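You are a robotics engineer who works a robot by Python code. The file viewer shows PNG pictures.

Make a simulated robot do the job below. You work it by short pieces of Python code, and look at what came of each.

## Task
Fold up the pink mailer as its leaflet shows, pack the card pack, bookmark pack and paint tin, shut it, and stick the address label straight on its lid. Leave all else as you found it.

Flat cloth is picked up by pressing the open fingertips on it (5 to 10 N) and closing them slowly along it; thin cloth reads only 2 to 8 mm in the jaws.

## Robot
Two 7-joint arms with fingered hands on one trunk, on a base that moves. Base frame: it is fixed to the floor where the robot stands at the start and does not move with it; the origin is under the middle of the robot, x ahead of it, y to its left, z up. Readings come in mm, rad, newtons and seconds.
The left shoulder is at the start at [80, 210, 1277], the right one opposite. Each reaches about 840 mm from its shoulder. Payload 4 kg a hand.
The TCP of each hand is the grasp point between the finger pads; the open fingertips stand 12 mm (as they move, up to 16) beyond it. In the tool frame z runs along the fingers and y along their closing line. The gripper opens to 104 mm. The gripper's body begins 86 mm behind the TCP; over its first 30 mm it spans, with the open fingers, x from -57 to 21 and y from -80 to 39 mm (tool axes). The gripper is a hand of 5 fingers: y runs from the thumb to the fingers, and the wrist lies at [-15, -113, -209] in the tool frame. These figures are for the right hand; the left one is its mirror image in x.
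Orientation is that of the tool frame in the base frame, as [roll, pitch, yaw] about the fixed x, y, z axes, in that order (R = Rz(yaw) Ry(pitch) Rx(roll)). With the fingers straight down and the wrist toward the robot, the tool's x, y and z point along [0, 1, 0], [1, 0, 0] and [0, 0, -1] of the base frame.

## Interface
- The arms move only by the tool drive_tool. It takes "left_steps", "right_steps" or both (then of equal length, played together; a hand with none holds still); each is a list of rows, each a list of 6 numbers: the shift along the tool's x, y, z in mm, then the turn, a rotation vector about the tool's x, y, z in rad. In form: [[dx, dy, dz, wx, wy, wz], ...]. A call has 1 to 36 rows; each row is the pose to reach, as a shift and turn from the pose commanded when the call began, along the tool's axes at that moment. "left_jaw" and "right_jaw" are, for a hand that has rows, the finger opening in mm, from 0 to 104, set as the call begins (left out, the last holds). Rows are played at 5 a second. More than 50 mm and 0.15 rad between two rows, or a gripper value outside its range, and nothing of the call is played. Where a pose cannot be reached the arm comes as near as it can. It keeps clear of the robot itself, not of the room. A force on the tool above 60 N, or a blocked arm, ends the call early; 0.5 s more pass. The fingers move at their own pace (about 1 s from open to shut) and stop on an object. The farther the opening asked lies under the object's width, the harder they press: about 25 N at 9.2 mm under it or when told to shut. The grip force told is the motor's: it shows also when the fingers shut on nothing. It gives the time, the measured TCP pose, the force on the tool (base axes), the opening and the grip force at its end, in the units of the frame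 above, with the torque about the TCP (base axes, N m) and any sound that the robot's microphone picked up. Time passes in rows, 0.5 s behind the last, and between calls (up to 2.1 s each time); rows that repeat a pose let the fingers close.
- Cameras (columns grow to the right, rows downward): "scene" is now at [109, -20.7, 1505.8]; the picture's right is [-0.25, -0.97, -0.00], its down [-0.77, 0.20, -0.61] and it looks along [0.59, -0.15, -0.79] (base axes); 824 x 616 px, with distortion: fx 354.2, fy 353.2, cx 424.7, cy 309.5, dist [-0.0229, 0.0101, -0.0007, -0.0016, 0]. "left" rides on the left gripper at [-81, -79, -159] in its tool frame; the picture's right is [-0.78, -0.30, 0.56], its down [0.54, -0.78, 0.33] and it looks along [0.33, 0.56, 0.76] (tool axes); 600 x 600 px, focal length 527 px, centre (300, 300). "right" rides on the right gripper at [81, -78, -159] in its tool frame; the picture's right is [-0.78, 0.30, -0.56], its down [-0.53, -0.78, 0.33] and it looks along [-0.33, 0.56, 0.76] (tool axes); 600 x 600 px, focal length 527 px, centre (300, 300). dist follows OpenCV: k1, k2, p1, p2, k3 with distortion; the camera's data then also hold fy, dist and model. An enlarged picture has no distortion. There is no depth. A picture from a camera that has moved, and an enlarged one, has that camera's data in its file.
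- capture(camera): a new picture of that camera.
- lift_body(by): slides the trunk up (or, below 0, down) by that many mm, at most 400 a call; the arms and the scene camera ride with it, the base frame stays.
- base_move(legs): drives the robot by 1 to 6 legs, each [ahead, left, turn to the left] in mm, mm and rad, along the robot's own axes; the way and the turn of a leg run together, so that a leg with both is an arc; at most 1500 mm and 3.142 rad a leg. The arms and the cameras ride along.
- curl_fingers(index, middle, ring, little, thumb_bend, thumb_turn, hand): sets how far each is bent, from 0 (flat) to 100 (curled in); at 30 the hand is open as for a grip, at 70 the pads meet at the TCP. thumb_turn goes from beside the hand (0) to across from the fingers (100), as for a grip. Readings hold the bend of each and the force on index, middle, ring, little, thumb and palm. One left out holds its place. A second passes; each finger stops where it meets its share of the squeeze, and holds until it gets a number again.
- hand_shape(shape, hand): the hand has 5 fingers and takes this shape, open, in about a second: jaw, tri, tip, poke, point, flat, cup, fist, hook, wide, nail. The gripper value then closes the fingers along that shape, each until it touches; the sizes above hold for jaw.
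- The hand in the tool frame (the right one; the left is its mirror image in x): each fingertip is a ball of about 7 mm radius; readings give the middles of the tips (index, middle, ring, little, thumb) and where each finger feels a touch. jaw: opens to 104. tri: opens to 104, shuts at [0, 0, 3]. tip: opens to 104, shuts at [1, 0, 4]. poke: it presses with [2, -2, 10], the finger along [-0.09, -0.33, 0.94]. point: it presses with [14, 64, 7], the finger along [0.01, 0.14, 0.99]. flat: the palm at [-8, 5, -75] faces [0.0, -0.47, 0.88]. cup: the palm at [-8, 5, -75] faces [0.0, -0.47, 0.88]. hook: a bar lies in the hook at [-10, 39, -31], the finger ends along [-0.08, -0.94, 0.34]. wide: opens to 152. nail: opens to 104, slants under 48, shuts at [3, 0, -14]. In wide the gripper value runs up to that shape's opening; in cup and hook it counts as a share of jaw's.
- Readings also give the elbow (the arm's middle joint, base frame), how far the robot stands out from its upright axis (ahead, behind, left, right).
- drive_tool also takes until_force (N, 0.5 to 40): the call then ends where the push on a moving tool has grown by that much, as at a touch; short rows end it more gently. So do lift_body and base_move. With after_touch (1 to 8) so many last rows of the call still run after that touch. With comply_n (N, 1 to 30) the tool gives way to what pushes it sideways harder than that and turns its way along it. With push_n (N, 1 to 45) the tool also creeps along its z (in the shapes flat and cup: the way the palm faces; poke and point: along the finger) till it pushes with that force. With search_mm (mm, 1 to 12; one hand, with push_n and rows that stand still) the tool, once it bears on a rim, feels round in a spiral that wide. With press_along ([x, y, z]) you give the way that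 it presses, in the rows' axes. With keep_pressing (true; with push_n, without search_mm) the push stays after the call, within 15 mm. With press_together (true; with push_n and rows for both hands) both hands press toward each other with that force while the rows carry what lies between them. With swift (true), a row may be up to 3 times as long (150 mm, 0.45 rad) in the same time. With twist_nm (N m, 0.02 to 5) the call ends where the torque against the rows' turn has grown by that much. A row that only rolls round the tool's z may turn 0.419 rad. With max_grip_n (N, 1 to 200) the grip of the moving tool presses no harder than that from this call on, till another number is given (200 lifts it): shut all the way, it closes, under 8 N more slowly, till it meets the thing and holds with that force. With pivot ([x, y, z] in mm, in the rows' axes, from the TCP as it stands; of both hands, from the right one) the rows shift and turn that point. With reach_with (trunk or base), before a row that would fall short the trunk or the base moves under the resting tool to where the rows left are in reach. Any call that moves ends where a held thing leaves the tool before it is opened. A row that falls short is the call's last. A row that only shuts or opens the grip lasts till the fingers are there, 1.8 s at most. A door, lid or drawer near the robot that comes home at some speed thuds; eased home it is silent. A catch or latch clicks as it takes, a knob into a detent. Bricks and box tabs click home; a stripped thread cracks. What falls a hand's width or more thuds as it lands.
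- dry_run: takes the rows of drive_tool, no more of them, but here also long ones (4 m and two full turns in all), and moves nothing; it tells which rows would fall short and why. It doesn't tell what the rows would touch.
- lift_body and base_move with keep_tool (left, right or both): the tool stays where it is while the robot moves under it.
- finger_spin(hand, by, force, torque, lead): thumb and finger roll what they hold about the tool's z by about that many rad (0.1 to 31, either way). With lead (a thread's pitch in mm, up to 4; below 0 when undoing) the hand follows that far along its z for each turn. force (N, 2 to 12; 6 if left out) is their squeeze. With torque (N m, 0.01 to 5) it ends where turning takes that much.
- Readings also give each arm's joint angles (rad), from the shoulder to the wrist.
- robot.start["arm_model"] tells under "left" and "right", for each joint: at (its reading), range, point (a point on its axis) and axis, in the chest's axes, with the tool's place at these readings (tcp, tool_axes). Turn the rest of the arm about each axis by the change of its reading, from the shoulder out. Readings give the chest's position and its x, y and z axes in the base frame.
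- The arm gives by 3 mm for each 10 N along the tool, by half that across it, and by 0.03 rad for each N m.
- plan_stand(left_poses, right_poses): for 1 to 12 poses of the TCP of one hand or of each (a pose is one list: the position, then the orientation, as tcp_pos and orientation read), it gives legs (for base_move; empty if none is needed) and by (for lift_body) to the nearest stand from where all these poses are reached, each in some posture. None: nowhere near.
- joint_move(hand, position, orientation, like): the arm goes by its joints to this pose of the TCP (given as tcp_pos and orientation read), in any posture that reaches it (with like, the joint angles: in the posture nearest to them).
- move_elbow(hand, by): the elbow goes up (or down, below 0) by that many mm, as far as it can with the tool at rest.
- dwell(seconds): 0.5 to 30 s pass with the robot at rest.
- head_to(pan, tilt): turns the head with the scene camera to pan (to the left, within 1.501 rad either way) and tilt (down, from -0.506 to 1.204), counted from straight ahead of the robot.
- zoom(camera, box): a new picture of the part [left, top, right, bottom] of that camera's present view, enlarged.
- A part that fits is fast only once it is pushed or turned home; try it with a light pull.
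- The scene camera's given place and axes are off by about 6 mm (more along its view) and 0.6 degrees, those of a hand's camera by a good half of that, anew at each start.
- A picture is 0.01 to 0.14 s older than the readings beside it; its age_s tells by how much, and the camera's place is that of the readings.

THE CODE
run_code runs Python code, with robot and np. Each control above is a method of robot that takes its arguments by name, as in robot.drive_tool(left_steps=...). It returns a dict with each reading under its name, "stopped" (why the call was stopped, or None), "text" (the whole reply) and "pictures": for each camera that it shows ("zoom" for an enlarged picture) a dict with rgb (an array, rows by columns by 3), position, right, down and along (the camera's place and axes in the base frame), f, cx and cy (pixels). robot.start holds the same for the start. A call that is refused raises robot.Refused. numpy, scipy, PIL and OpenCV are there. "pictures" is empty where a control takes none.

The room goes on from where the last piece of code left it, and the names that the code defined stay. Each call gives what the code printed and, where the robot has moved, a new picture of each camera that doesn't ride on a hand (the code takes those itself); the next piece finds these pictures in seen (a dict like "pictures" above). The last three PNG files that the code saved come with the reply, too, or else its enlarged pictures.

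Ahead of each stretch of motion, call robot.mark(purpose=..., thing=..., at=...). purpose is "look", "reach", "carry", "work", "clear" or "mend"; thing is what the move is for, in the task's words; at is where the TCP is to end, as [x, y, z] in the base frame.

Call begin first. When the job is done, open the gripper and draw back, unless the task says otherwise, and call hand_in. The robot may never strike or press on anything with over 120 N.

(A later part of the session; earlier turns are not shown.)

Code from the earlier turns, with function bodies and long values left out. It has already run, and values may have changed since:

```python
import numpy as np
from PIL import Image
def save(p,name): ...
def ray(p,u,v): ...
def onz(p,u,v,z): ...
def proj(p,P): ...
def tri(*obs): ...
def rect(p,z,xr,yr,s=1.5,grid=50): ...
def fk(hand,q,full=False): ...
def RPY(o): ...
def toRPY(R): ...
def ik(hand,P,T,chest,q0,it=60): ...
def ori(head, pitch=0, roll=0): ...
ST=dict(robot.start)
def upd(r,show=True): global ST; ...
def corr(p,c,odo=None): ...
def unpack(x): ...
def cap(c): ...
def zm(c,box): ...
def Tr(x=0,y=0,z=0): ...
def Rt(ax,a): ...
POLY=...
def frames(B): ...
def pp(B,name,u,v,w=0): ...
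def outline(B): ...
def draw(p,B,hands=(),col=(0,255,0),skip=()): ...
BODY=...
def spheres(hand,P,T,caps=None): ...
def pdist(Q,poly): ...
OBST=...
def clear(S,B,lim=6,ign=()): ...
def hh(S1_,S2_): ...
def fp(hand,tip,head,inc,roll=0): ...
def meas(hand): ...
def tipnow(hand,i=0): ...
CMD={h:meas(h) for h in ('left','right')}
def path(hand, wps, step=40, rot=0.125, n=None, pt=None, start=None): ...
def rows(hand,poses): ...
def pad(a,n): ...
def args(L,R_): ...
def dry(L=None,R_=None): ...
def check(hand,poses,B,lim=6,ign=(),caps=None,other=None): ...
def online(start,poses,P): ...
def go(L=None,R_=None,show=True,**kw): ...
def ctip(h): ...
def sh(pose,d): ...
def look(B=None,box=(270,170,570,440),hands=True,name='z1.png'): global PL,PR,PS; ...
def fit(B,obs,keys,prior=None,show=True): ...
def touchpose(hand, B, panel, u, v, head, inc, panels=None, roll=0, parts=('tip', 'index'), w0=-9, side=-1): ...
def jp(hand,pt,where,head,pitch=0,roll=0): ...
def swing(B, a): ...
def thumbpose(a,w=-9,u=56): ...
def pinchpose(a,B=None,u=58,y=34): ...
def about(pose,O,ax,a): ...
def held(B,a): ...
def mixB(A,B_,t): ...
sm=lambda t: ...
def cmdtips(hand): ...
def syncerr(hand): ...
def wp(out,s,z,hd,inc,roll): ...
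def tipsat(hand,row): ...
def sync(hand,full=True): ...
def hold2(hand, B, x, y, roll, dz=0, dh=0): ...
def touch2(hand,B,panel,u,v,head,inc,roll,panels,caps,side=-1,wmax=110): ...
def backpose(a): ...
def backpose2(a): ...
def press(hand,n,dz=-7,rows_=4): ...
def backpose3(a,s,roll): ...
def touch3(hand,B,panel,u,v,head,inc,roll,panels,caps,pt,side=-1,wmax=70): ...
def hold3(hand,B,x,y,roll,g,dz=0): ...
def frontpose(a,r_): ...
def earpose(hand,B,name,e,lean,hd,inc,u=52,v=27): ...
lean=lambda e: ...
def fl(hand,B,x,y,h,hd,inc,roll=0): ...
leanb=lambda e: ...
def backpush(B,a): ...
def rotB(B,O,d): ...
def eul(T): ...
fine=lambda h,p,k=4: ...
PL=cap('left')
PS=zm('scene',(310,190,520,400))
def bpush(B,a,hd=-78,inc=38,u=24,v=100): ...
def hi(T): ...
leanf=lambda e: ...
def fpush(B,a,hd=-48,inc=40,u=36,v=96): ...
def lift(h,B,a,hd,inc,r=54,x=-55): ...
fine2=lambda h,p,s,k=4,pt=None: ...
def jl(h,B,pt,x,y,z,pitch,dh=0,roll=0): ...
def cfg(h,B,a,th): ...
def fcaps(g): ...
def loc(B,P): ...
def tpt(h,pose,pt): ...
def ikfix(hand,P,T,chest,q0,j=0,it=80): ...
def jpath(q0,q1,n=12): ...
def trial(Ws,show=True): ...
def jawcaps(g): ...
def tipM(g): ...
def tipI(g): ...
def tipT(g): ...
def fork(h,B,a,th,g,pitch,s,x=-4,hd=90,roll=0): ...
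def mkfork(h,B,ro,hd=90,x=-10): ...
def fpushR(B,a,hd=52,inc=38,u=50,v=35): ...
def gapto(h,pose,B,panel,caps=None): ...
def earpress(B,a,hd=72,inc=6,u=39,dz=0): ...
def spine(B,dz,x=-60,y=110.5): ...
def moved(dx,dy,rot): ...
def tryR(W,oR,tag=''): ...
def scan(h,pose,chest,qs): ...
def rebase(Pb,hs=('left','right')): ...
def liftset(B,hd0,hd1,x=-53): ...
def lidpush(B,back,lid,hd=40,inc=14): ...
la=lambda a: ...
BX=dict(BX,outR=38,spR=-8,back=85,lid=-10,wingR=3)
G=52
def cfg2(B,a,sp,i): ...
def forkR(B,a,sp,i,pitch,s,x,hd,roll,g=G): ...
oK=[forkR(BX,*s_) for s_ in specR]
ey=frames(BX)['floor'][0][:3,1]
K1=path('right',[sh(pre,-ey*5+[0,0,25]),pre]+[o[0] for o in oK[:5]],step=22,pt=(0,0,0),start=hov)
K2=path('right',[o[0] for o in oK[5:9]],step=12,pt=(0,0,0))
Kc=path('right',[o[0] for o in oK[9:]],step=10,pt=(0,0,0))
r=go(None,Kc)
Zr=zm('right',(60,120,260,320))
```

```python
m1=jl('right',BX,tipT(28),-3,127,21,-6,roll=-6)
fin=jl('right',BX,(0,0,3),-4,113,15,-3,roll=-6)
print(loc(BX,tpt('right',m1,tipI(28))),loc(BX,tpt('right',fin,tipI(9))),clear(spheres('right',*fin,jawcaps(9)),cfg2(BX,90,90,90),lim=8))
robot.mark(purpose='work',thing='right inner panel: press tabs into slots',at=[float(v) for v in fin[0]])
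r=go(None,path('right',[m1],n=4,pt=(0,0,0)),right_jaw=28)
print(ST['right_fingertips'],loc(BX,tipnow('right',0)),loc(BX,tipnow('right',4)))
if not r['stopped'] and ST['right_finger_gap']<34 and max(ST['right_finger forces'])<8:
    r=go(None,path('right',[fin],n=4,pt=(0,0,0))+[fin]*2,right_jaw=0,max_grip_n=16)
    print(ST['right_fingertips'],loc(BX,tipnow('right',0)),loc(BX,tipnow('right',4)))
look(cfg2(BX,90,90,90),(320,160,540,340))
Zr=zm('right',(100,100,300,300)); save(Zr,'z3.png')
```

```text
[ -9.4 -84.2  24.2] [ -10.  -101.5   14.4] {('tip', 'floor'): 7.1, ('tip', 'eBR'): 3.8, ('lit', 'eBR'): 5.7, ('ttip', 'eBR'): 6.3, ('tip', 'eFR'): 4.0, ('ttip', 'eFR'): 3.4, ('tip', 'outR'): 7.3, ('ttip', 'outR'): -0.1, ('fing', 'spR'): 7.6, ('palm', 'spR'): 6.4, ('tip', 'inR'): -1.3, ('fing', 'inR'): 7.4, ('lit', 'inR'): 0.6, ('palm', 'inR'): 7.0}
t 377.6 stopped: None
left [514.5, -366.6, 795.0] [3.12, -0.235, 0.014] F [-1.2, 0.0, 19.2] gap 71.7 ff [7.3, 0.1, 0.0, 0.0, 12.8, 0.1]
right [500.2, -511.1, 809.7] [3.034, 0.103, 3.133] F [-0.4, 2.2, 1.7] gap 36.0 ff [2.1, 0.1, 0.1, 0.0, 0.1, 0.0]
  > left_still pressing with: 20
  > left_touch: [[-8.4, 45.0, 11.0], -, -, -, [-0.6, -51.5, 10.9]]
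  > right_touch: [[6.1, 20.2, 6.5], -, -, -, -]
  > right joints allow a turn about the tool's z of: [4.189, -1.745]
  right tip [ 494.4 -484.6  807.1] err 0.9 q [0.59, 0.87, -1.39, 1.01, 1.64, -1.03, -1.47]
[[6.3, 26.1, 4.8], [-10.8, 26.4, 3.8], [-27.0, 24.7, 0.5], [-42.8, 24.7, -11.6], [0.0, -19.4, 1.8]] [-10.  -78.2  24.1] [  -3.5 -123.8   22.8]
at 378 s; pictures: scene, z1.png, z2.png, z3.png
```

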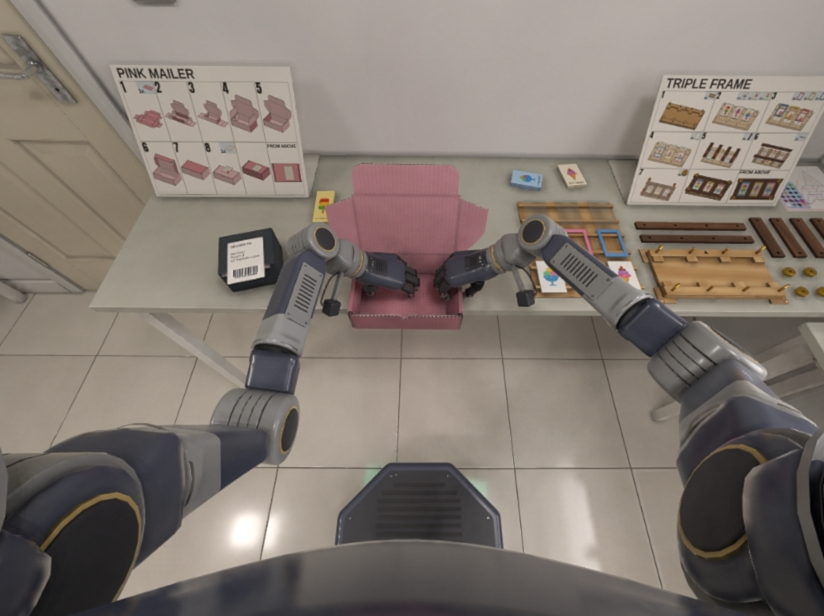

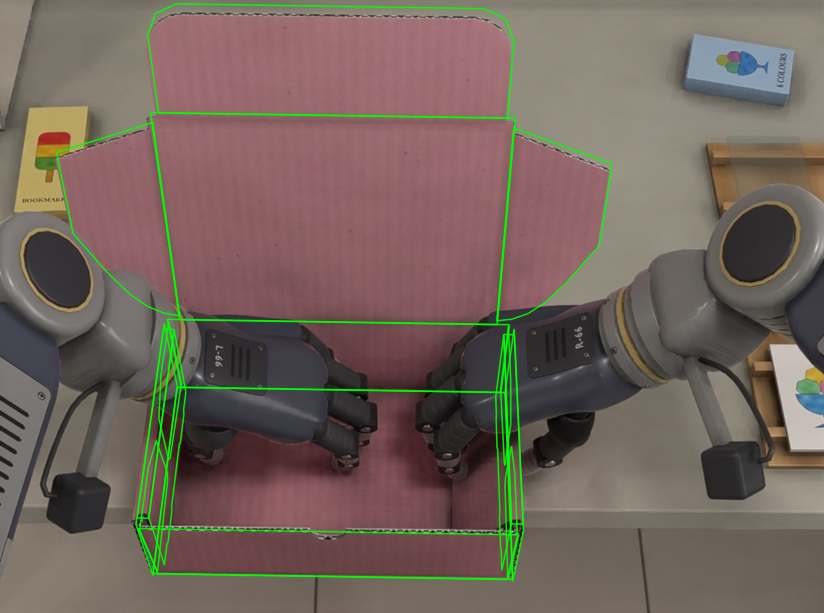

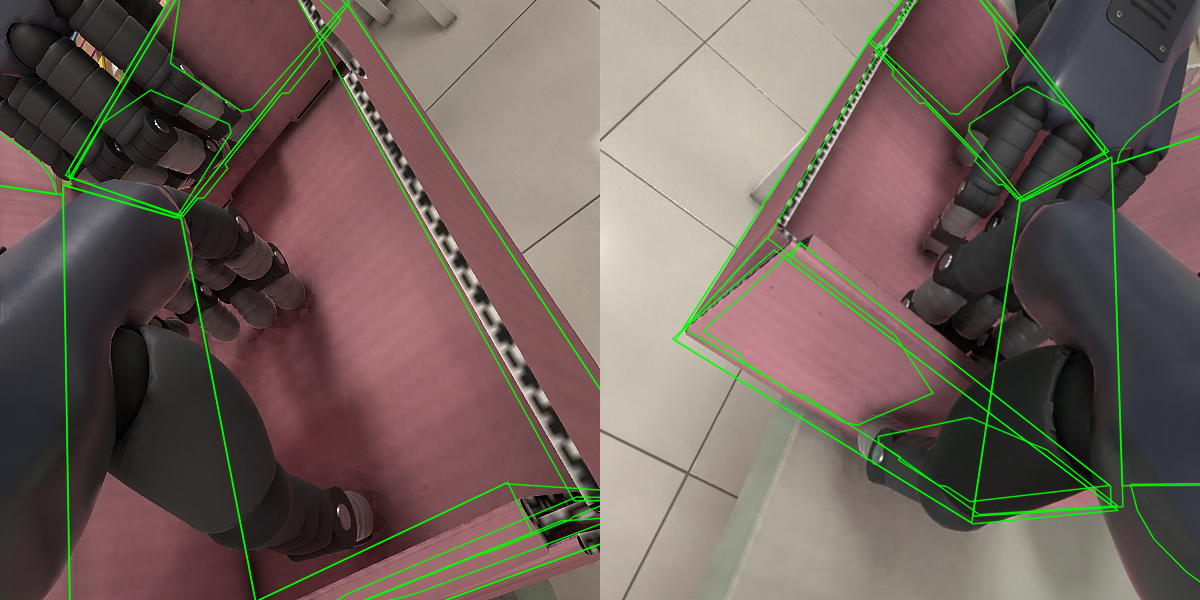

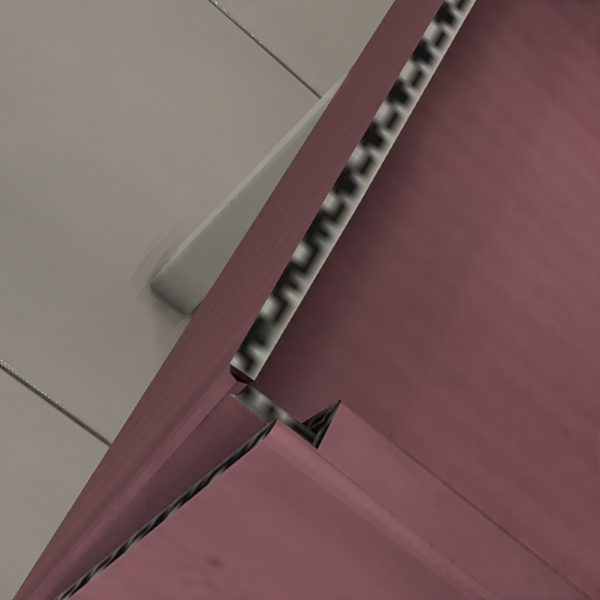

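```python
r=go(None,path('right',[fin],n=7,pt=(0,0,0)),right_jaw=0,max_grip_n=16)
print(ST['right_fingertips'],loc(BX,tipnow('right',0)),loc(BX,tipnow('right',4)))
look(cfg2(BX,90,90,90),(320,160,540,340))
Zr=zm('right',(100,100,300,300)); save(Zr,'z3.png')
```

```text
t 380.1 stopped: None
left [514.0, -365.1, 794.1] [3.12, -0.237, 0.015] F [-1.0, 0.0, 20.1] gap 71.7 ff [6.4, 0.0, 0.0, 0.1, 13.9, 0.1]
right [499.6, -513.9, 806.9] [3.072, 0.107, 3.134] F [-0.4, 5.6, 10.8] gap 23.7 ff [11.1, 5.9, 1.7, 0.0, 11.5, 0.0]
  > left_still pressing with: 20
  > left_touch: [[-7.4, 45.7, 11.0], -, -, -, [-0.5, -51.8, 11.2]]
  > right_touch: [[5.5, 15.3, 4.4], [-11.1, 14.1, 3.7], [-26.5, 13.3, -0.1], -, [-0.3, -7.6, 2.1]]
  > right joints allow a turn about the tool's z of: [4.189, -1.571]
  right tip [ 494.4 -494.1  802.9] err 8.2 q [0.59, 0.88, -1.41, 1.01, 1.6, -1.02, -1.44]
[[5.8, 19.5, 4.8], [-10.9, 18.7, 3.4], [-27.1, 18.5, -0.2], [-42.8, 15.2, -11.3], [0.1, -13.8, 0.7]] [ -9.9 -87.7  19.9] [  -4.4 -121.2   22.2]
at 380 s; pictures: scene, z1.png, z2.png, z3.png
```

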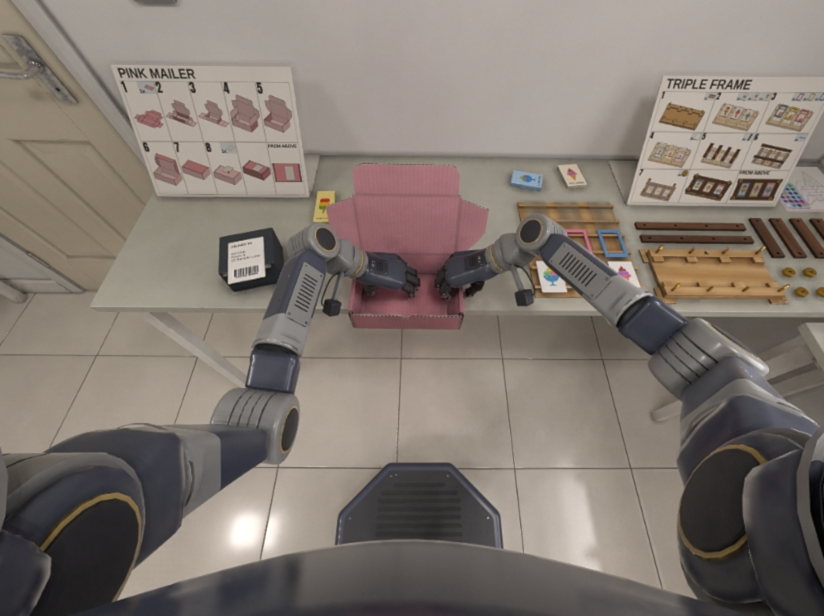

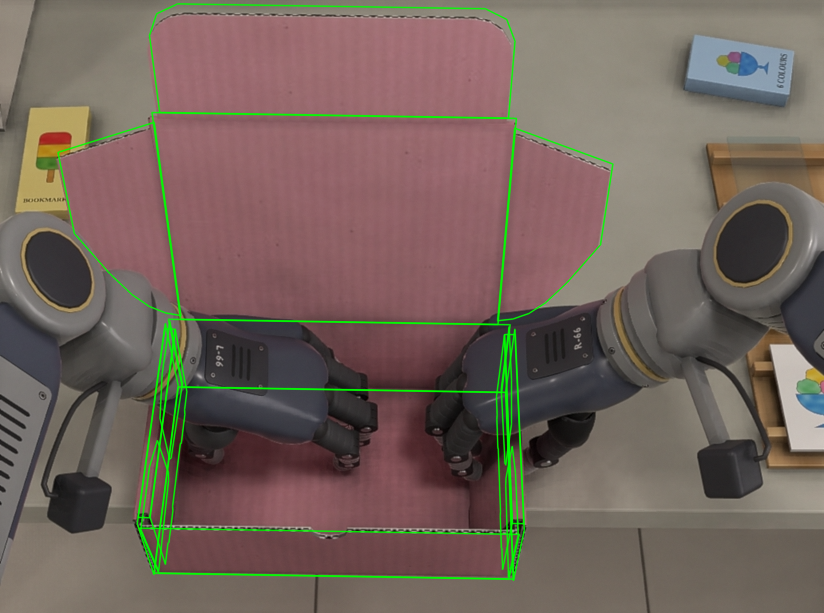

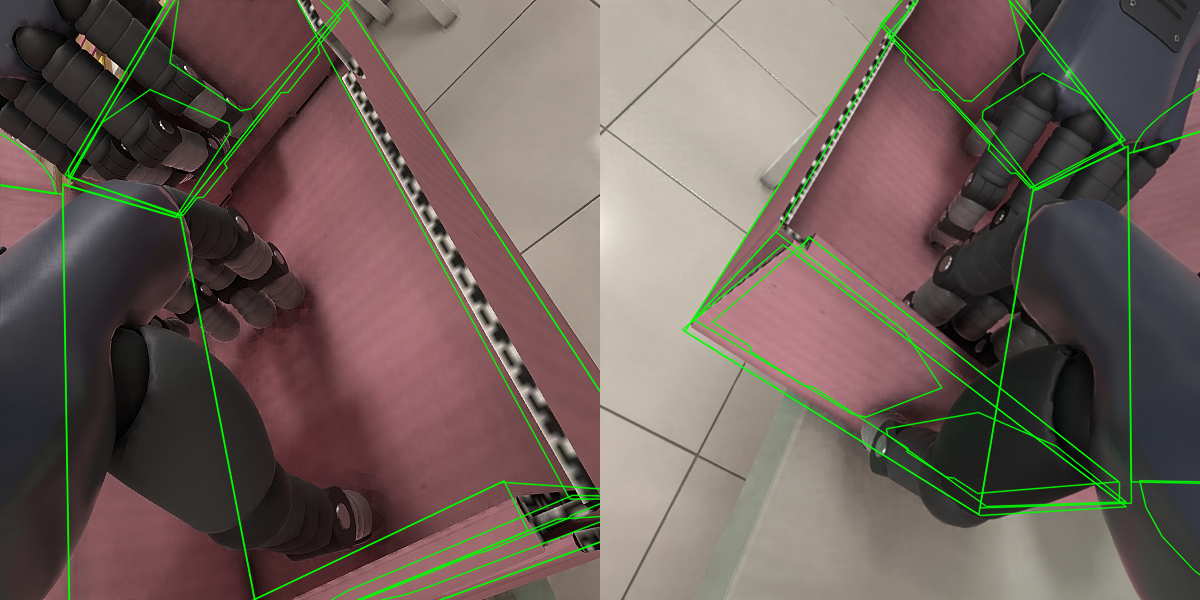

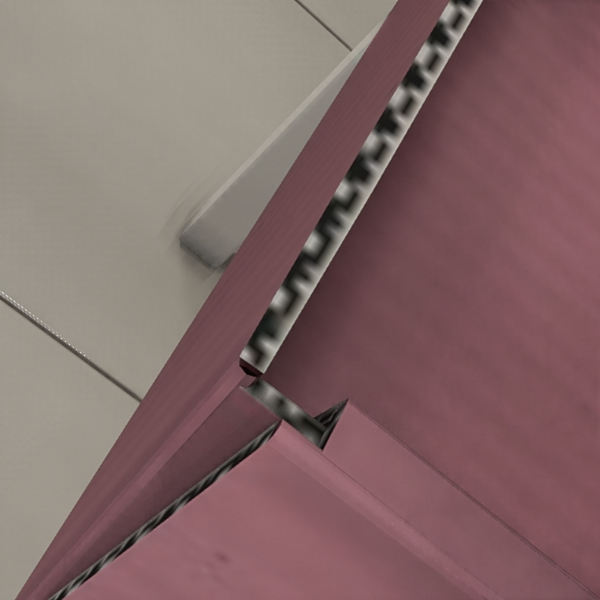

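```python
Zl=zm('left',(200,40,380,220)); save(Zl,'z1.png')
for sp,i in ((90,75),(80,85),(70,95)):
    B=cfg2(BX,92,sp,i); print(sp,i,loc(BX,pp(B,'inR',68.5,-39)),proj(Zl,pp(B,'inR',68.5,-27)),proj(Zl,pp(B,'inR',68.5,-51)),proj(Zr,pp(B,'spR',7,-71.5))-proj(Zr,pp(B,'spR',0,-71.5)))
```

```text
90 75 [-39.  -91.2   1. ] [316.7 239.8] [427.5 107.3] [ 29.1 -55.9]
80 85 [-39.  -91.3   2.2] [310.4 235.7] [421.2 102.6] [ 36.6 -61.5]
70 95 [-39.  -91.6   3.4] [303.9 230.8] [414.6  97.1] [ 43.  -65.3]
at 380 s; pictures: z1.png
```

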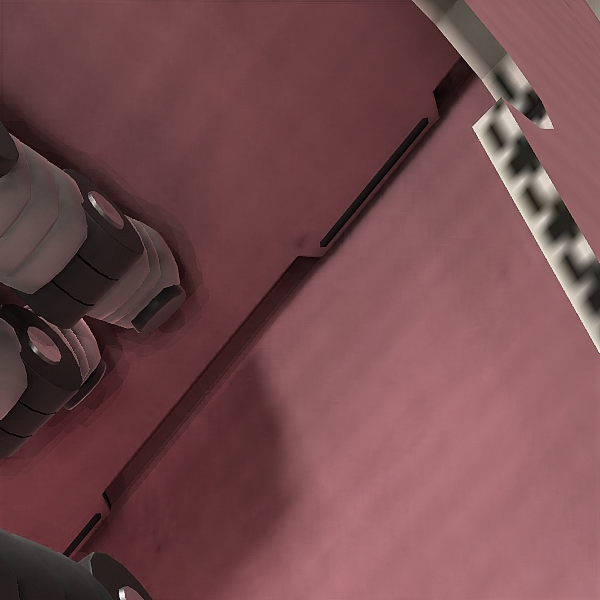

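```python
f2=sh(fin,ey*1.5+[0,0,6.5])
r=go(None,[f2]*5,right_jaw=0,max_grip_n=32)
print(ST['right_fingertips'],loc(BX,tipnow('right',0)),loc(BX,tipnow('right',4)),ST['right_grasp_force'])
Zl=zm('left',(180,20,380,220)); save(Zl,'z1.png')
Zr=zm('right',(100,100,300,300)); save(Zr,'z2.png')
```

```text
t 381.5 stopped: None
left [514.3, -366.6, 794.2] [3.12, -0.235, 0.013] F [-1.5, 1.5, 20.5] gap 72.0 ff [8.3, 0.0, 0.0, 0.0, 11.7, 0.0]
right [500.7, -518.8, 807.4] [3.088, 0.102, 3.132] F [0.2, -2.5, -1.0] gap 13.8 ff [9.0, 4.0, 0.1, 1.1, 17.4, 0.1]
  > left_mean force: [-1.61, 1.31, 20.2]
  > left_still pressing with: 20
  > left_touch: [[-7.6, 44.5, 10.4], -, -, -, [-1.4, -51.6, 9.2]]
  > right_mean force: [0.16, -1.34, 0.26]
  > right_touch: [[6.5, 5.8, 3.2], [-11.4, 7.1, 2.3], -, [-42.4, 8.2, -12.4], [0.2, -1.9, 1.2]]
  > right joints allow a turn about the tool's z of: [4.189, -1.745]
  right tip [ 494.8 -508.1  804.6] err 1.2 q [0.59, 0.88, -1.41, 1.02, 1.59, -1.02, -1.42]
[[6.3, 10.5, 2.7], [-11.4, 11.7, 2.2], [-28.2, 14.6, -1.8], [-42.5, 13.2, -11.8], [0.3, -7.9, 0.0]] [  -9.4 -101.8   21.6] [  -3.6 -120.3   23.9] 24.9
at 381 s; pictures: scene, z1.png, z2.png
```

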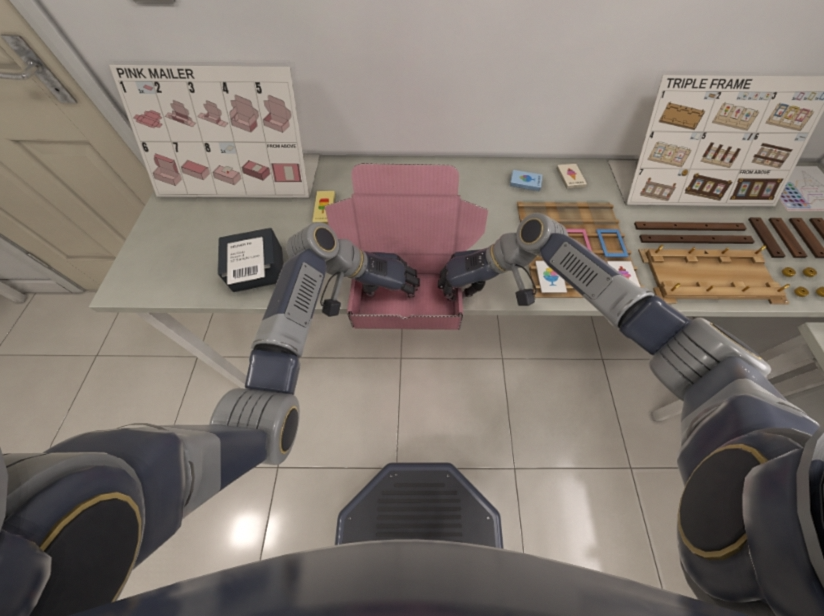

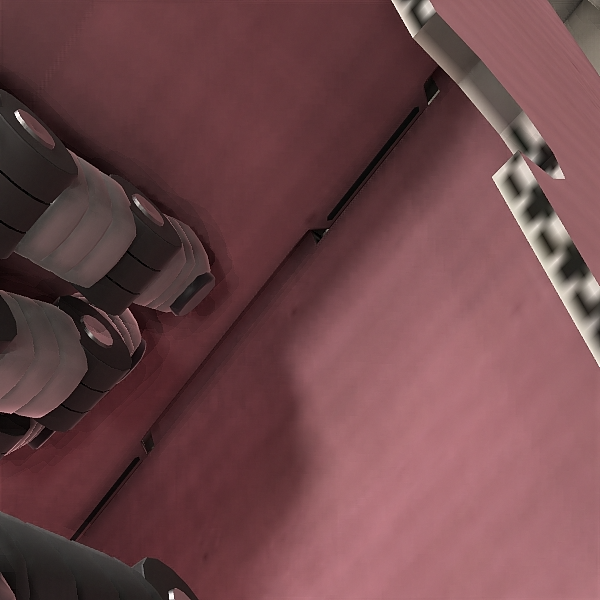

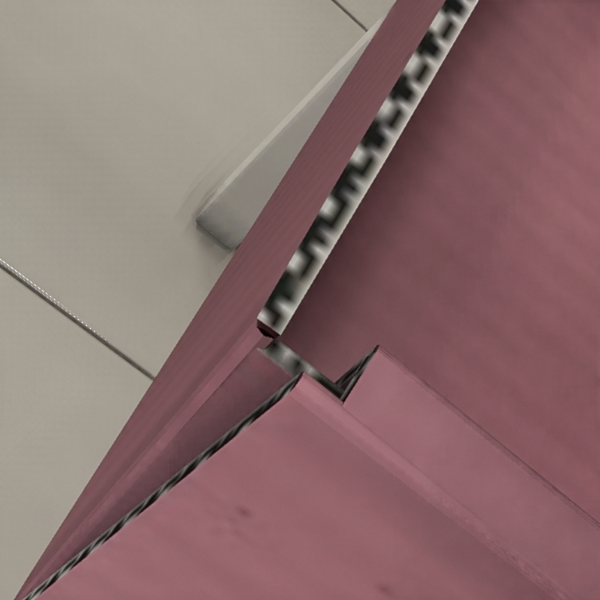

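```python
c=CMD['right']; ex=frames(BX)['floor'][0][:3,0]
e=sh(about(c,c[0],ex,-9),[0,0,-6])
print(tpt('right',e,tipI(6))-tpt('right',c,tipI(6)),tpt('right',e,tipT(6))-tpt('right',c,tipT(6)))
```

```text
[-0.  -0.7 -7.5] [-0.  -0.4 -4.3]
at 381 s; pictures: none, as the robot has not moved
```

```python
r=go(None,path('right',[e],n=5,pt=(0,0,0))+[e],max_grip_n=16)
print(ST['right_fingertips'],loc(BX,tipnow('right',0)),loc(BX,tipnow('right',4)),ST['right_grasp_force'])
Zl=zm('left',(180,20,380,220)); save(Zl,'z1.png')
Zr=zm('right',(100,100,300,300)); save(Zr,'z2.png')
```

```text
t 383.1 stopped: None
left [514.1, -366.4, 794.2] [3.12, -0.237, 0.015] F [-0.3, 0.0, 20.3] gap 72.0 ff [7.5, 0.1, 0.1, 0.0, 12.4, 0.1]
right [501.0, -518.2, 806.6] [-3.042, 0.106, 3.141] F [-0.3, -3.6, 10.9] gap 11.4 ff [6.8, 4.6, 0.1, 0.1, 13.8, 0.0]
  > left_still pressing with: 20
  > left_touch: [[-8.1, 44.6, 11.0], -, -, -, [-1.1, -52.2, 9.6]]
  > right_touch: [[6.5, 6.2, 4.0], [-11.2, 6.2, 2.1], -, -, [-0.1, -1.7, 0.1]]
  > right joints allow a turn about the tool's z of: [3.84, -1.222]
  > heard: click, click
  right tip [ 495.1 -508.   802.2] err 5.3 q [0.54, 0.94, -1.48, 1.06, 1.45, -1.01, -1.22]
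[[6.3, 10.5, 2.7], [-11.3, 11.1, 1.7], [-28.3, 12.4, -1.0], [-42.9, 11.0, -12.3], [-0.3, -7.5, 0.8]] [  -9.  -101.7   19.2] [  -2.7 -119.3   23.6] 16.7
at 383 s; pictures: scene, z1.png, z2.png
```

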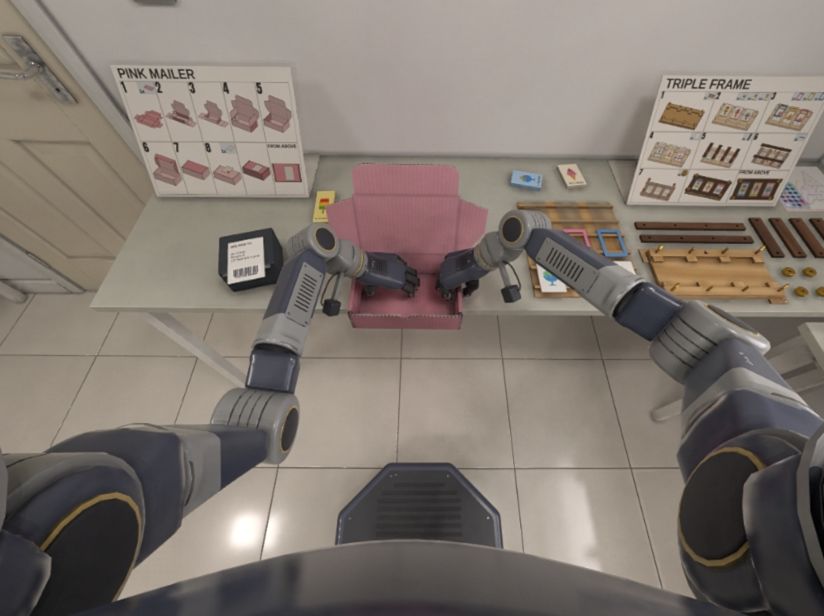

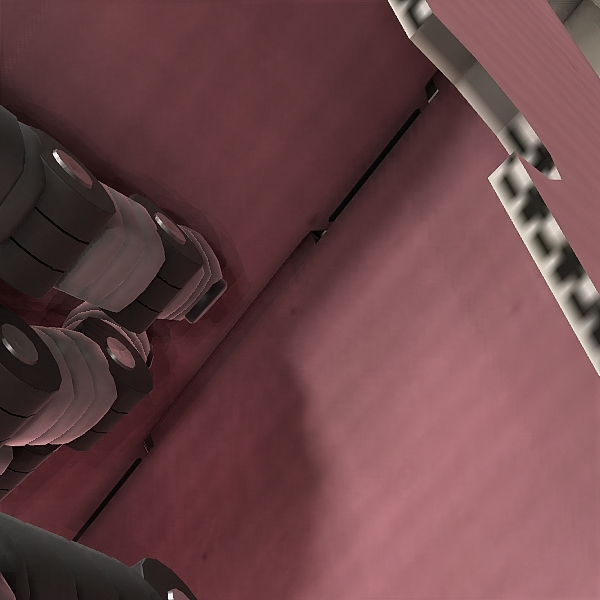

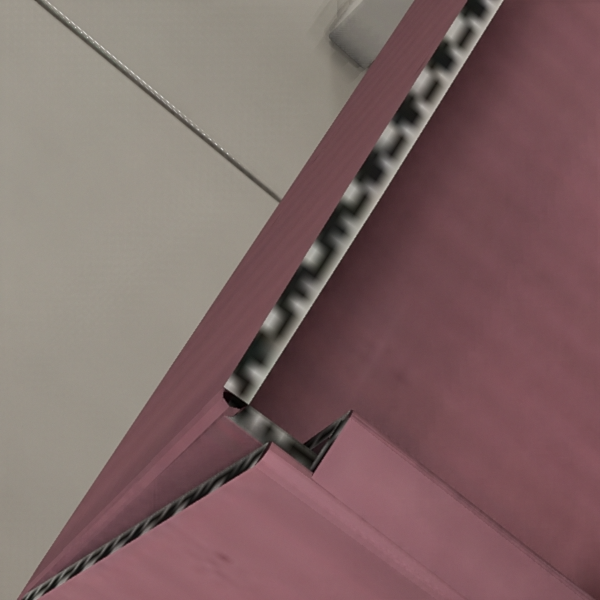

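```python
BX=cfg2(BX,90,90,90)
sync('left')
cl=CMD['left']; cr=CMD['right']
Lp=[sh(cl,(0,0,z)) for z in (5,10,14)]
Rp=path('right',[sh(about(cr,cr[0],ex,6),[0,0,5.5])],n=3,pt=(0,0,0))
robot.mark(purpose='carry',thing='pink mailer: back onto the table',at=[float(v) for v in cr[0]+[155,0,5]])
r=go(Lp,Rp,left_jaw=76)
if not r['stopped'] and max(ST['left_finger forces'])<1:
    Pb=meas('right')[0]
    r=upd(robot.base_move(legs=[[155,0,0]]))
    d=meas('right')[0]-Pb; print(d,ST['robot x, y, heading'],ST['chest position'])
    CMD['left']=sh(CMD['left'],d);CMD['right']=sh(CMD['right'],d); sync('left');sync('right')
    BX=dict(BX,x=BX['x']+d[0],y=BX['y']+d[1],lid=-9)
look(BX,(320,160,540,340))
```

```text
sync left [ 1.4  0.6 -6.7] 0.000
t 384.7 stopped: None
left [509.8, -366.8, 798.6] [3.116, -0.224, 0.01] F [-0.3, -0.6, -0.1] gap 73.1 ff [0.0, 0.0, 0.0, 0.0, 0.0, 0.0]
right [501.2, -517.2, 808.6] [-3.14, 0.104, 3.134] F [-0.1, -0.2, 2.1] gap 9.6 ff [5.4, 5.0, 0.2, 0.9, 11.4, 0.1]
  > right_touch: [[6.3, 7.2, 3.5], [-11.6, 6.8, 3.2], -, [-42.1, 4.7, -11.9], [0.5, -2.2, 2.4]]
  > left joints allow a turn about the tool's z of: [1.92, -4.189]
  > right joints allow a turn about the tool's z of: [4.189, -1.571]
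  left tip [ 505.4 -412.5  795.8] err 1.8 q [0.01, 0.49, -0.12, 1.09, 0.72, -1.32, -1.63]
  right tip [ 495.9 -505.4  803.9] err 2.4 q [0.58, 0.91, -1.46, 1.06, 1.54, -1.01, -1.33]
t 386.8 stopped: None
left [661.6, -365.4, 797.0] [3.116, -0.224, 0.01] F [-0.5, -0.8, 0.3] gap 73.1 ff [0.1, 0.0, 0.1, 0.0, 0.1, 0.0]
right [651.3, -516.2, 808.3] [-3.141, 0.104, 3.134] F [0.6, 0.4, 0.2] gap 10.4 ff [6.7, 6.0, 0.0, 0.1, 12.4, 0.0]
  > right_touch: [[6.5, 6.0, 5.0], [-9.4, 6.2, 2.0], -, -, [0.5, -1.5, 0.7]]
[150.1   1.   -0.3] [121.5, -434.4, 0.002] [129.2, -431.5, 1259.3]
sync left [-0.6 -0.2  0.3] 0.003
sync right [0.8 1.  2. ] 0.002
at 387 s; pictures: scene, z1.png, z2.png
```

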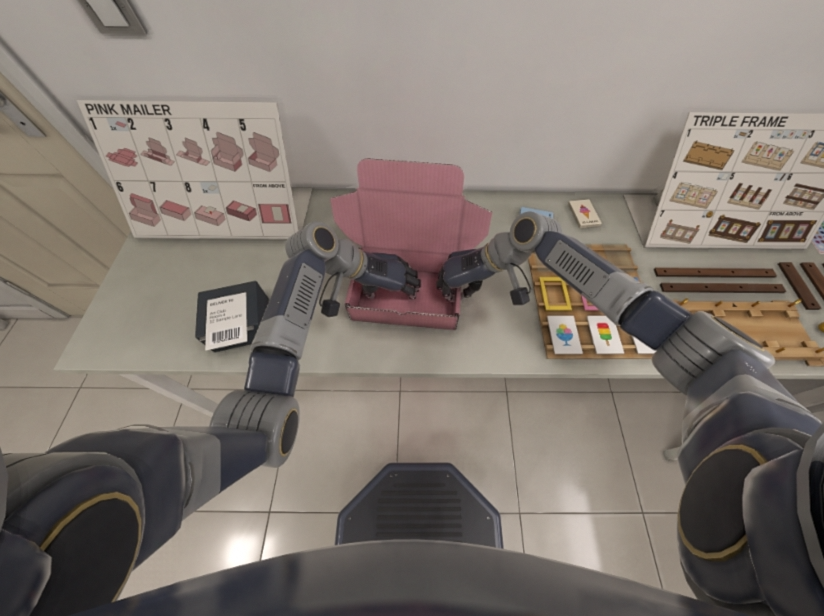

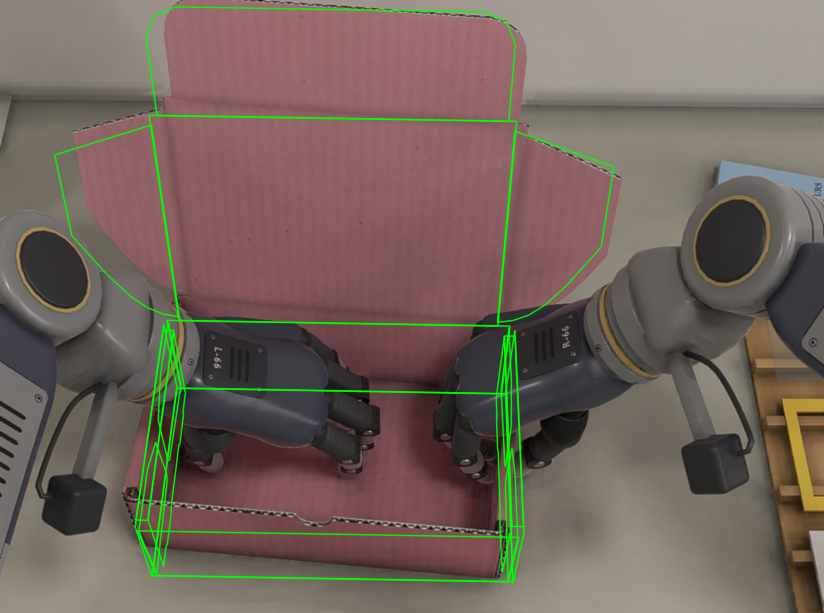

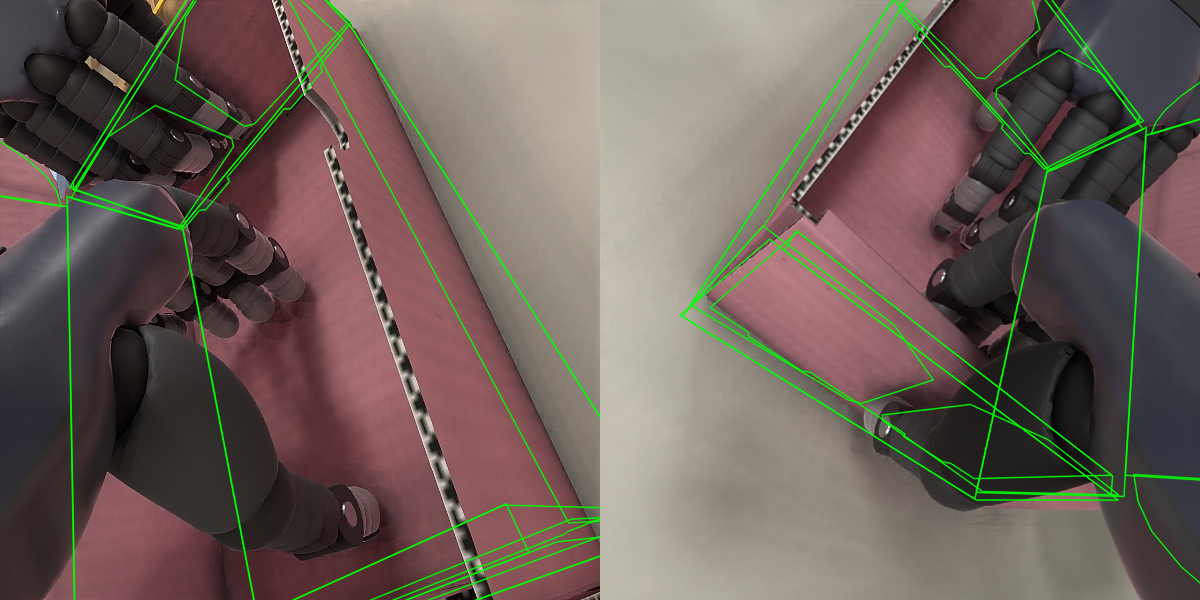

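```python
import time, inspect
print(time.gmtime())
print(BX)
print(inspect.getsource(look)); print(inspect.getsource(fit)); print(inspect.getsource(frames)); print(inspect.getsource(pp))
look(BX,(320,160,540,340))
```

```text
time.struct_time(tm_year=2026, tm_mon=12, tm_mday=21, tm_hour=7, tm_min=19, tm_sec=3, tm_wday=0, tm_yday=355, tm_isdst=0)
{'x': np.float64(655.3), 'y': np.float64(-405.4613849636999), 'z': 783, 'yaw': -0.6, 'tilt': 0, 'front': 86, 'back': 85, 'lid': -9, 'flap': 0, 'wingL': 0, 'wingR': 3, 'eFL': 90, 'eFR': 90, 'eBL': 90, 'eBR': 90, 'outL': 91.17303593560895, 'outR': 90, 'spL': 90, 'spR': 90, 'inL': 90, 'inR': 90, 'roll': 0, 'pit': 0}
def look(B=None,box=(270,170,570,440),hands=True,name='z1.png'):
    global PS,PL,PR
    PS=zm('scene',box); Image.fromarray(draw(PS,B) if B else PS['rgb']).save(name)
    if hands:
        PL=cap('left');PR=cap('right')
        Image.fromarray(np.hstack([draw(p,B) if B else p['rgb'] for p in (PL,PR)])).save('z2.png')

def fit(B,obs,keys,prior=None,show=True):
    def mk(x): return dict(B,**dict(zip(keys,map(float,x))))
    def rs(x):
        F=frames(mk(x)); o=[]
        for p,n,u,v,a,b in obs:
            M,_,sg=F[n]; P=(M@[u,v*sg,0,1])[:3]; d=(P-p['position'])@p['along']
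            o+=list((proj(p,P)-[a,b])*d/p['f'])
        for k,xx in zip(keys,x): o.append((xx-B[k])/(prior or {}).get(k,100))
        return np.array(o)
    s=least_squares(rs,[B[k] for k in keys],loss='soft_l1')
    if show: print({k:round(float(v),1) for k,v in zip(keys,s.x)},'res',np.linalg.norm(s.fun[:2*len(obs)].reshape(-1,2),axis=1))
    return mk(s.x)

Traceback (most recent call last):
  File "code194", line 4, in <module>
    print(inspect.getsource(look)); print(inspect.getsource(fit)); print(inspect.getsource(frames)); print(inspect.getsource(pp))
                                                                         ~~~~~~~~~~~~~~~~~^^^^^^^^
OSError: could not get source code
at 387 s; pictures: none, as the robot has not moved
```

```python
look(BX,(320,160,540,340))
```

```text
at 387 s; pictures: z1.png, z2.png
```

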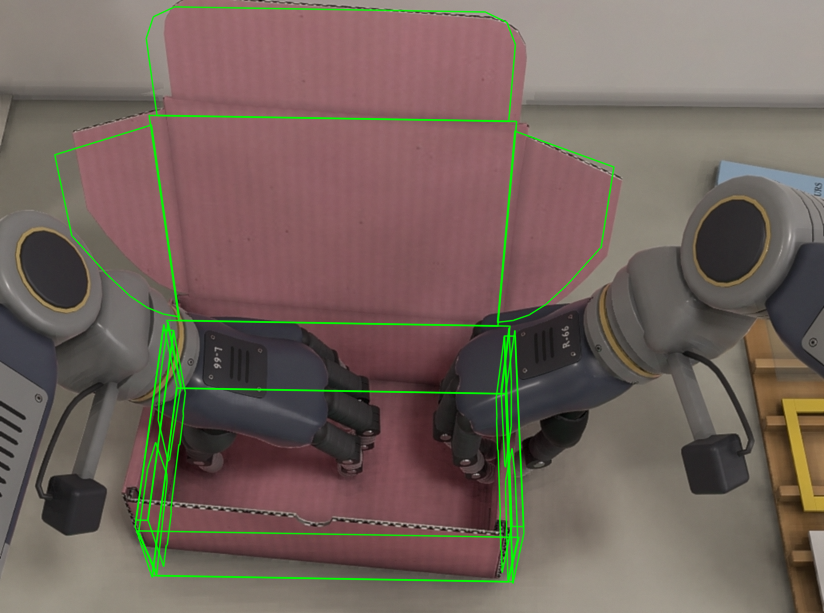

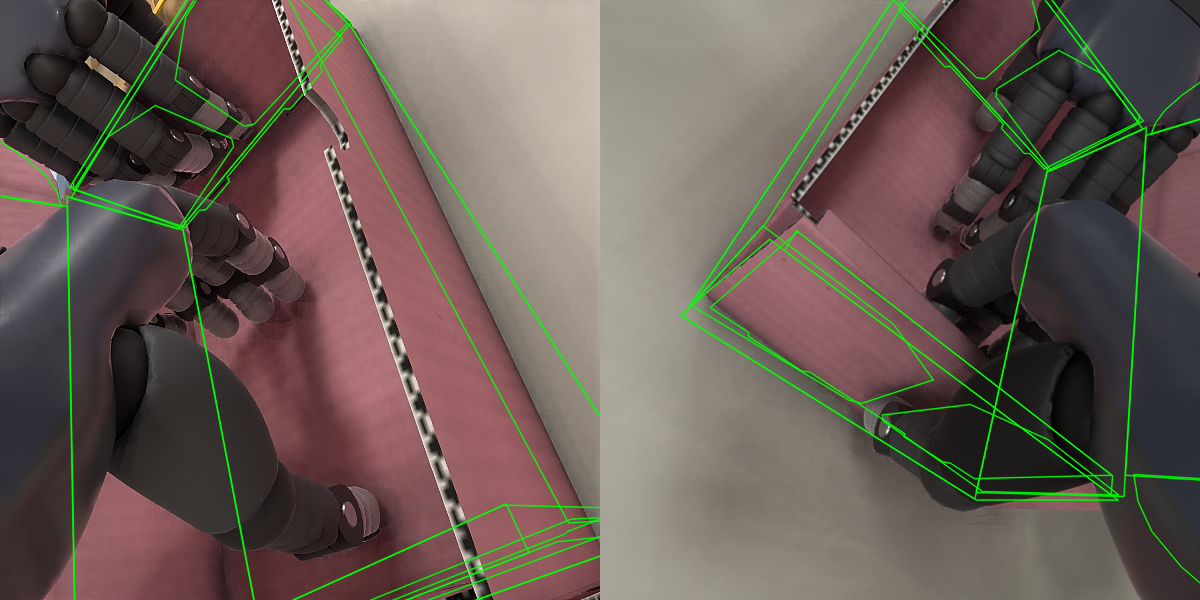

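```python
print({k:np.round(v,1).tolist() for k,v in POLY.items()})
F=frames(BX)
for n,(M,k,sg) in F.items(): print(n,k,sg,np.round(M[:3,3]),np.round(M[:3,0],2),np.round(M[:3,1],2),np.round(M[:3,2],2))
print(BODY); print(OBST)
```

```text
{'floor': [[-74, -116], [74, -116], [74, 116], [-74, 116]], 'wall': [[0, -113], [68, -113], [68, 113], [0, 113]], 'ear': [[0.0, 3.5], [66.0, 3.5], [70.0, 7.0], [70.0, 50.0], [44.0, 63.0], [0.0, 66.0]], 'out': [[0, -75], [68, -76], [68, 76], [0, 75]], 'spine': [[0.0, -71.5], [7.0, -71.5], [7.0, 71.5], [0.0, 71.5]], 'inn': [[0.0, -71.0], [65.5, -68.5], [65.5, -53.0], [68.5, -51.0], [68.5, -27.0], [65.5, -25.0], [65.5, 25.0], [68.5, 27.0], [68.5, 51.0], [65.5, 53.0], [65.5, 68.5], [0.0, 71.0]], 'lid': [[0, -105], [145, -105], [145, 105], [0, 105]], 'wing': [[0.0, 3.0], [10.0, 5.0], [20.0, 10.0], [30.0, 19.0], [42.0, 35.0], [59.5, 64.0], [59.5, 119.0], [0.0, 139.0]], 'flap': [[0.0, -100.5], [45.0, -100.5], [57.0, -95.0], [62.5, -83.0], [62.5, 83.0], [57.0, 95.0], [45.0, 100.5], [0.0, 100.5]]}
floor floor 1 [ 655. -405.  783.] [ 1. -0.  0.] [0. 1. 0.] [0. 0. 1.]
front wall 1 [ 581. -405.  783.] [-0.1  0.   1. ] [-0. -1.  0.] [ 1.  -0.   0.1]
back wall 1 [ 729. -406.  783.] [ 0.1 -0.   1. ] [0. 1. 0.] [-1.   0.   0.1]
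lid lid 1 [ 735. -406.  851.] [ 0.2 -0.   1. ] [0. 1. 0.] [-1.   0.   0.2]
flap flap 1 [ 770. -407.  991.] [ 0.2 -0.   1. ] [0. 1. 0.] [-1.   0.   0.2]
eBL ear -1 [ 730. -294.  783.] [-1.   0.   0.1] [-0.1  0.  -1. ] [-0. -1. -0.]
eFL ear 1 [ 582. -292.  783.] [ 1.  -0.   0.1] [-0.1  0.   1. ] [-0. -1. -0.]
wingL wing -1 [ 736. -302.  851.] [0. 1. 0.] [-0.2  0.  -1. ] [-1.   0.   0.2]
outL out 1 [ 657. -289.  783.] [-0. -0.  1.] [-1.  0.  0.] [-0. -1. -0.]
spL spine 1 [ 657. -291.  851.] [-0. -1. -0.] [-1.  0.  0.] [ 0.  0. -1.]
inL inn 1 [ 656. -298.  851.] [ 0.  0. -1.] [-1.  0.  0.] [0. 1. 0.]
eBR ear 1 [ 728. -519.  783.] [-1.   0.   0.1] [ 0.1 -0.   1. ] [ 0.  1. -0.]
eFR ear -1 [ 580. -517.  783.] [ 1.  -0.   0.1] [ 0.1 -0.  -1. ] [ 0.  1. -0.]
wingR wing 1 [ 734. -511.  851.] [-0.1 -1.   0. ] [ 0.2 -0.   1. ] [-1.   0.1  0.2]
outR out 1 [ 654. -521.  783.] [-0. -0.  1.] [ 1. -0.  0.] [0. 1. 0.]
spR spine 1 [ 654. -521.  851.] [0. 1. 0.] [ 1. -0.  0.] [ 0.  0. -1.]
inR inn 1 [ 654. -514.  851.] [ 0.  0. -1.] [ 1. -0.  0.] [-0. -1. -0.]
[('palm', (4, 12, -76), (0, -45, -122), 18), ('palm', (-18, 14, -76), (-15, -45, -122), 18), ('palm', (-40, 8, -80), (-32, -45, -122), 18), ('wrist', (-15, -62, -141), (-15, -85, -172), 38), ('wrist', (-15, -113, -209), (-15, -113, -209), 55), ('cam', (86, -86, -171), (86, -86, -171), 28), ('cam', (80, -90, -178), (15, -85, -172), 10)]
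{'table': ((481, -1700, 763), (1020, 330, 781)), 'tray': ((514, -980, 782.5), (835, -697, 808)), 'printer': ((520, -125, 782.5), (660, 25, 860)), 'wallz': ((1015, -2000, 0), (1100, 1000, 2000)), 'label': ((492, -110, 852), (630, 3, 861))}
at 387 s; pictures: none, as the robot has not moved
```

```python
obs=[(PS,'front',68,-113,128,497),(PS,'front',68,113,505,534),(PS,'floor',-74,116,143,545),(PS,'floor',-74,-116,497,577),
(PS,'lid',145,105,164,97),(PS,'lid',145,-105,528,124),(PS,'wingL',59.5,119,74,131),(PS,'wingR',59.5,119,621,178),(PR,'front',68,113,195,200)]
B1=fit(BX,obs,['x','y','yaw','front','back','lid','wingL','wingR'],prior=dict(back=2,front=5))
Image.fromarray(draw(PS,B1)).save('z1.png');Image.fromarray(np.hstack([draw(p,B1) for p in (PL,PR)])).save('z2.png')
check('left',[CMD['left']],B1,lim=15,caps=jawcaps(76))
check('right',[CMD['right']],B1,lim=15,caps=jawcaps(10))
for h in ('left','right'): print(h,[np.round(loc(B1,tipnow(h,i))).tolist() for i in range(5)])
```

```text
{'x': 667.6, 'y': -402.9, 'yaw': -5.5, 'front': 86.2, 'back': 85.3, 'lid': -6.8, 'wingL': 1.3, 'wingR': 5.9} res [0.9 1.8 0.3 1.  0.4 0.2 2.1 1.8 1.3]
left 1 rows; near: {('tip', 'floor'): (4.0, 0), ('ttip', 'floor'): (3.1, 0), ('tip', 'table'): (6.0, 0), ('ttip', 'table'): (5.1, 0)} 
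right 1 rows; near: {('tip', 'floor'): (14.2, 0), ('tip', 'eBR'): (4.3, 0), ('lit', 'eBR'): (9.4, 0), ('ttip', 'eBR'): (8.4, 0), ('tip', 'eFR'): (2.7, 0), ('ttip', 'eFR'): (5.1, 0), ('thumb', 'eFR'): (14.6, 0), ('tip', 'outR'): (6.2, 0), ('lit', 'outR'): (12.9, 0), ('ttip', 'outR'): (1.6, 0), ('thumb', 'outR'): (11.1, 0), ('fing', 'spR'): (11.3, 0), ('thumb', 'spR'): (13.8, 0), ('palm', 'spR'): (13.8, 0), ('tip', 'inR'): (-2.4, 0), ('fing', 'inR'): (10.2, 0), ('lit', 'inR'): (4.3, 0), ('ttip', 'inR'): (10.2, 0), ('palm', 'inR'): (14.4, 0)} 
left [[-10.0, -9.0, 11.0], [7.0, -7.0, 14.0], [22.0, -5.0, 21.0], [34.0, -6.0, 39.0], [-13.0, 83.0, 10.0]]
right [[-12.0, -103.0, 21.0], [4.0, -103.0, 24.0], [20.0, -100.0, 29.0], [34.0, -102.0, 42.0], [-5.0, -123.0, 24.0]]
at 387 s; pictures: z1.png, z2.png
```

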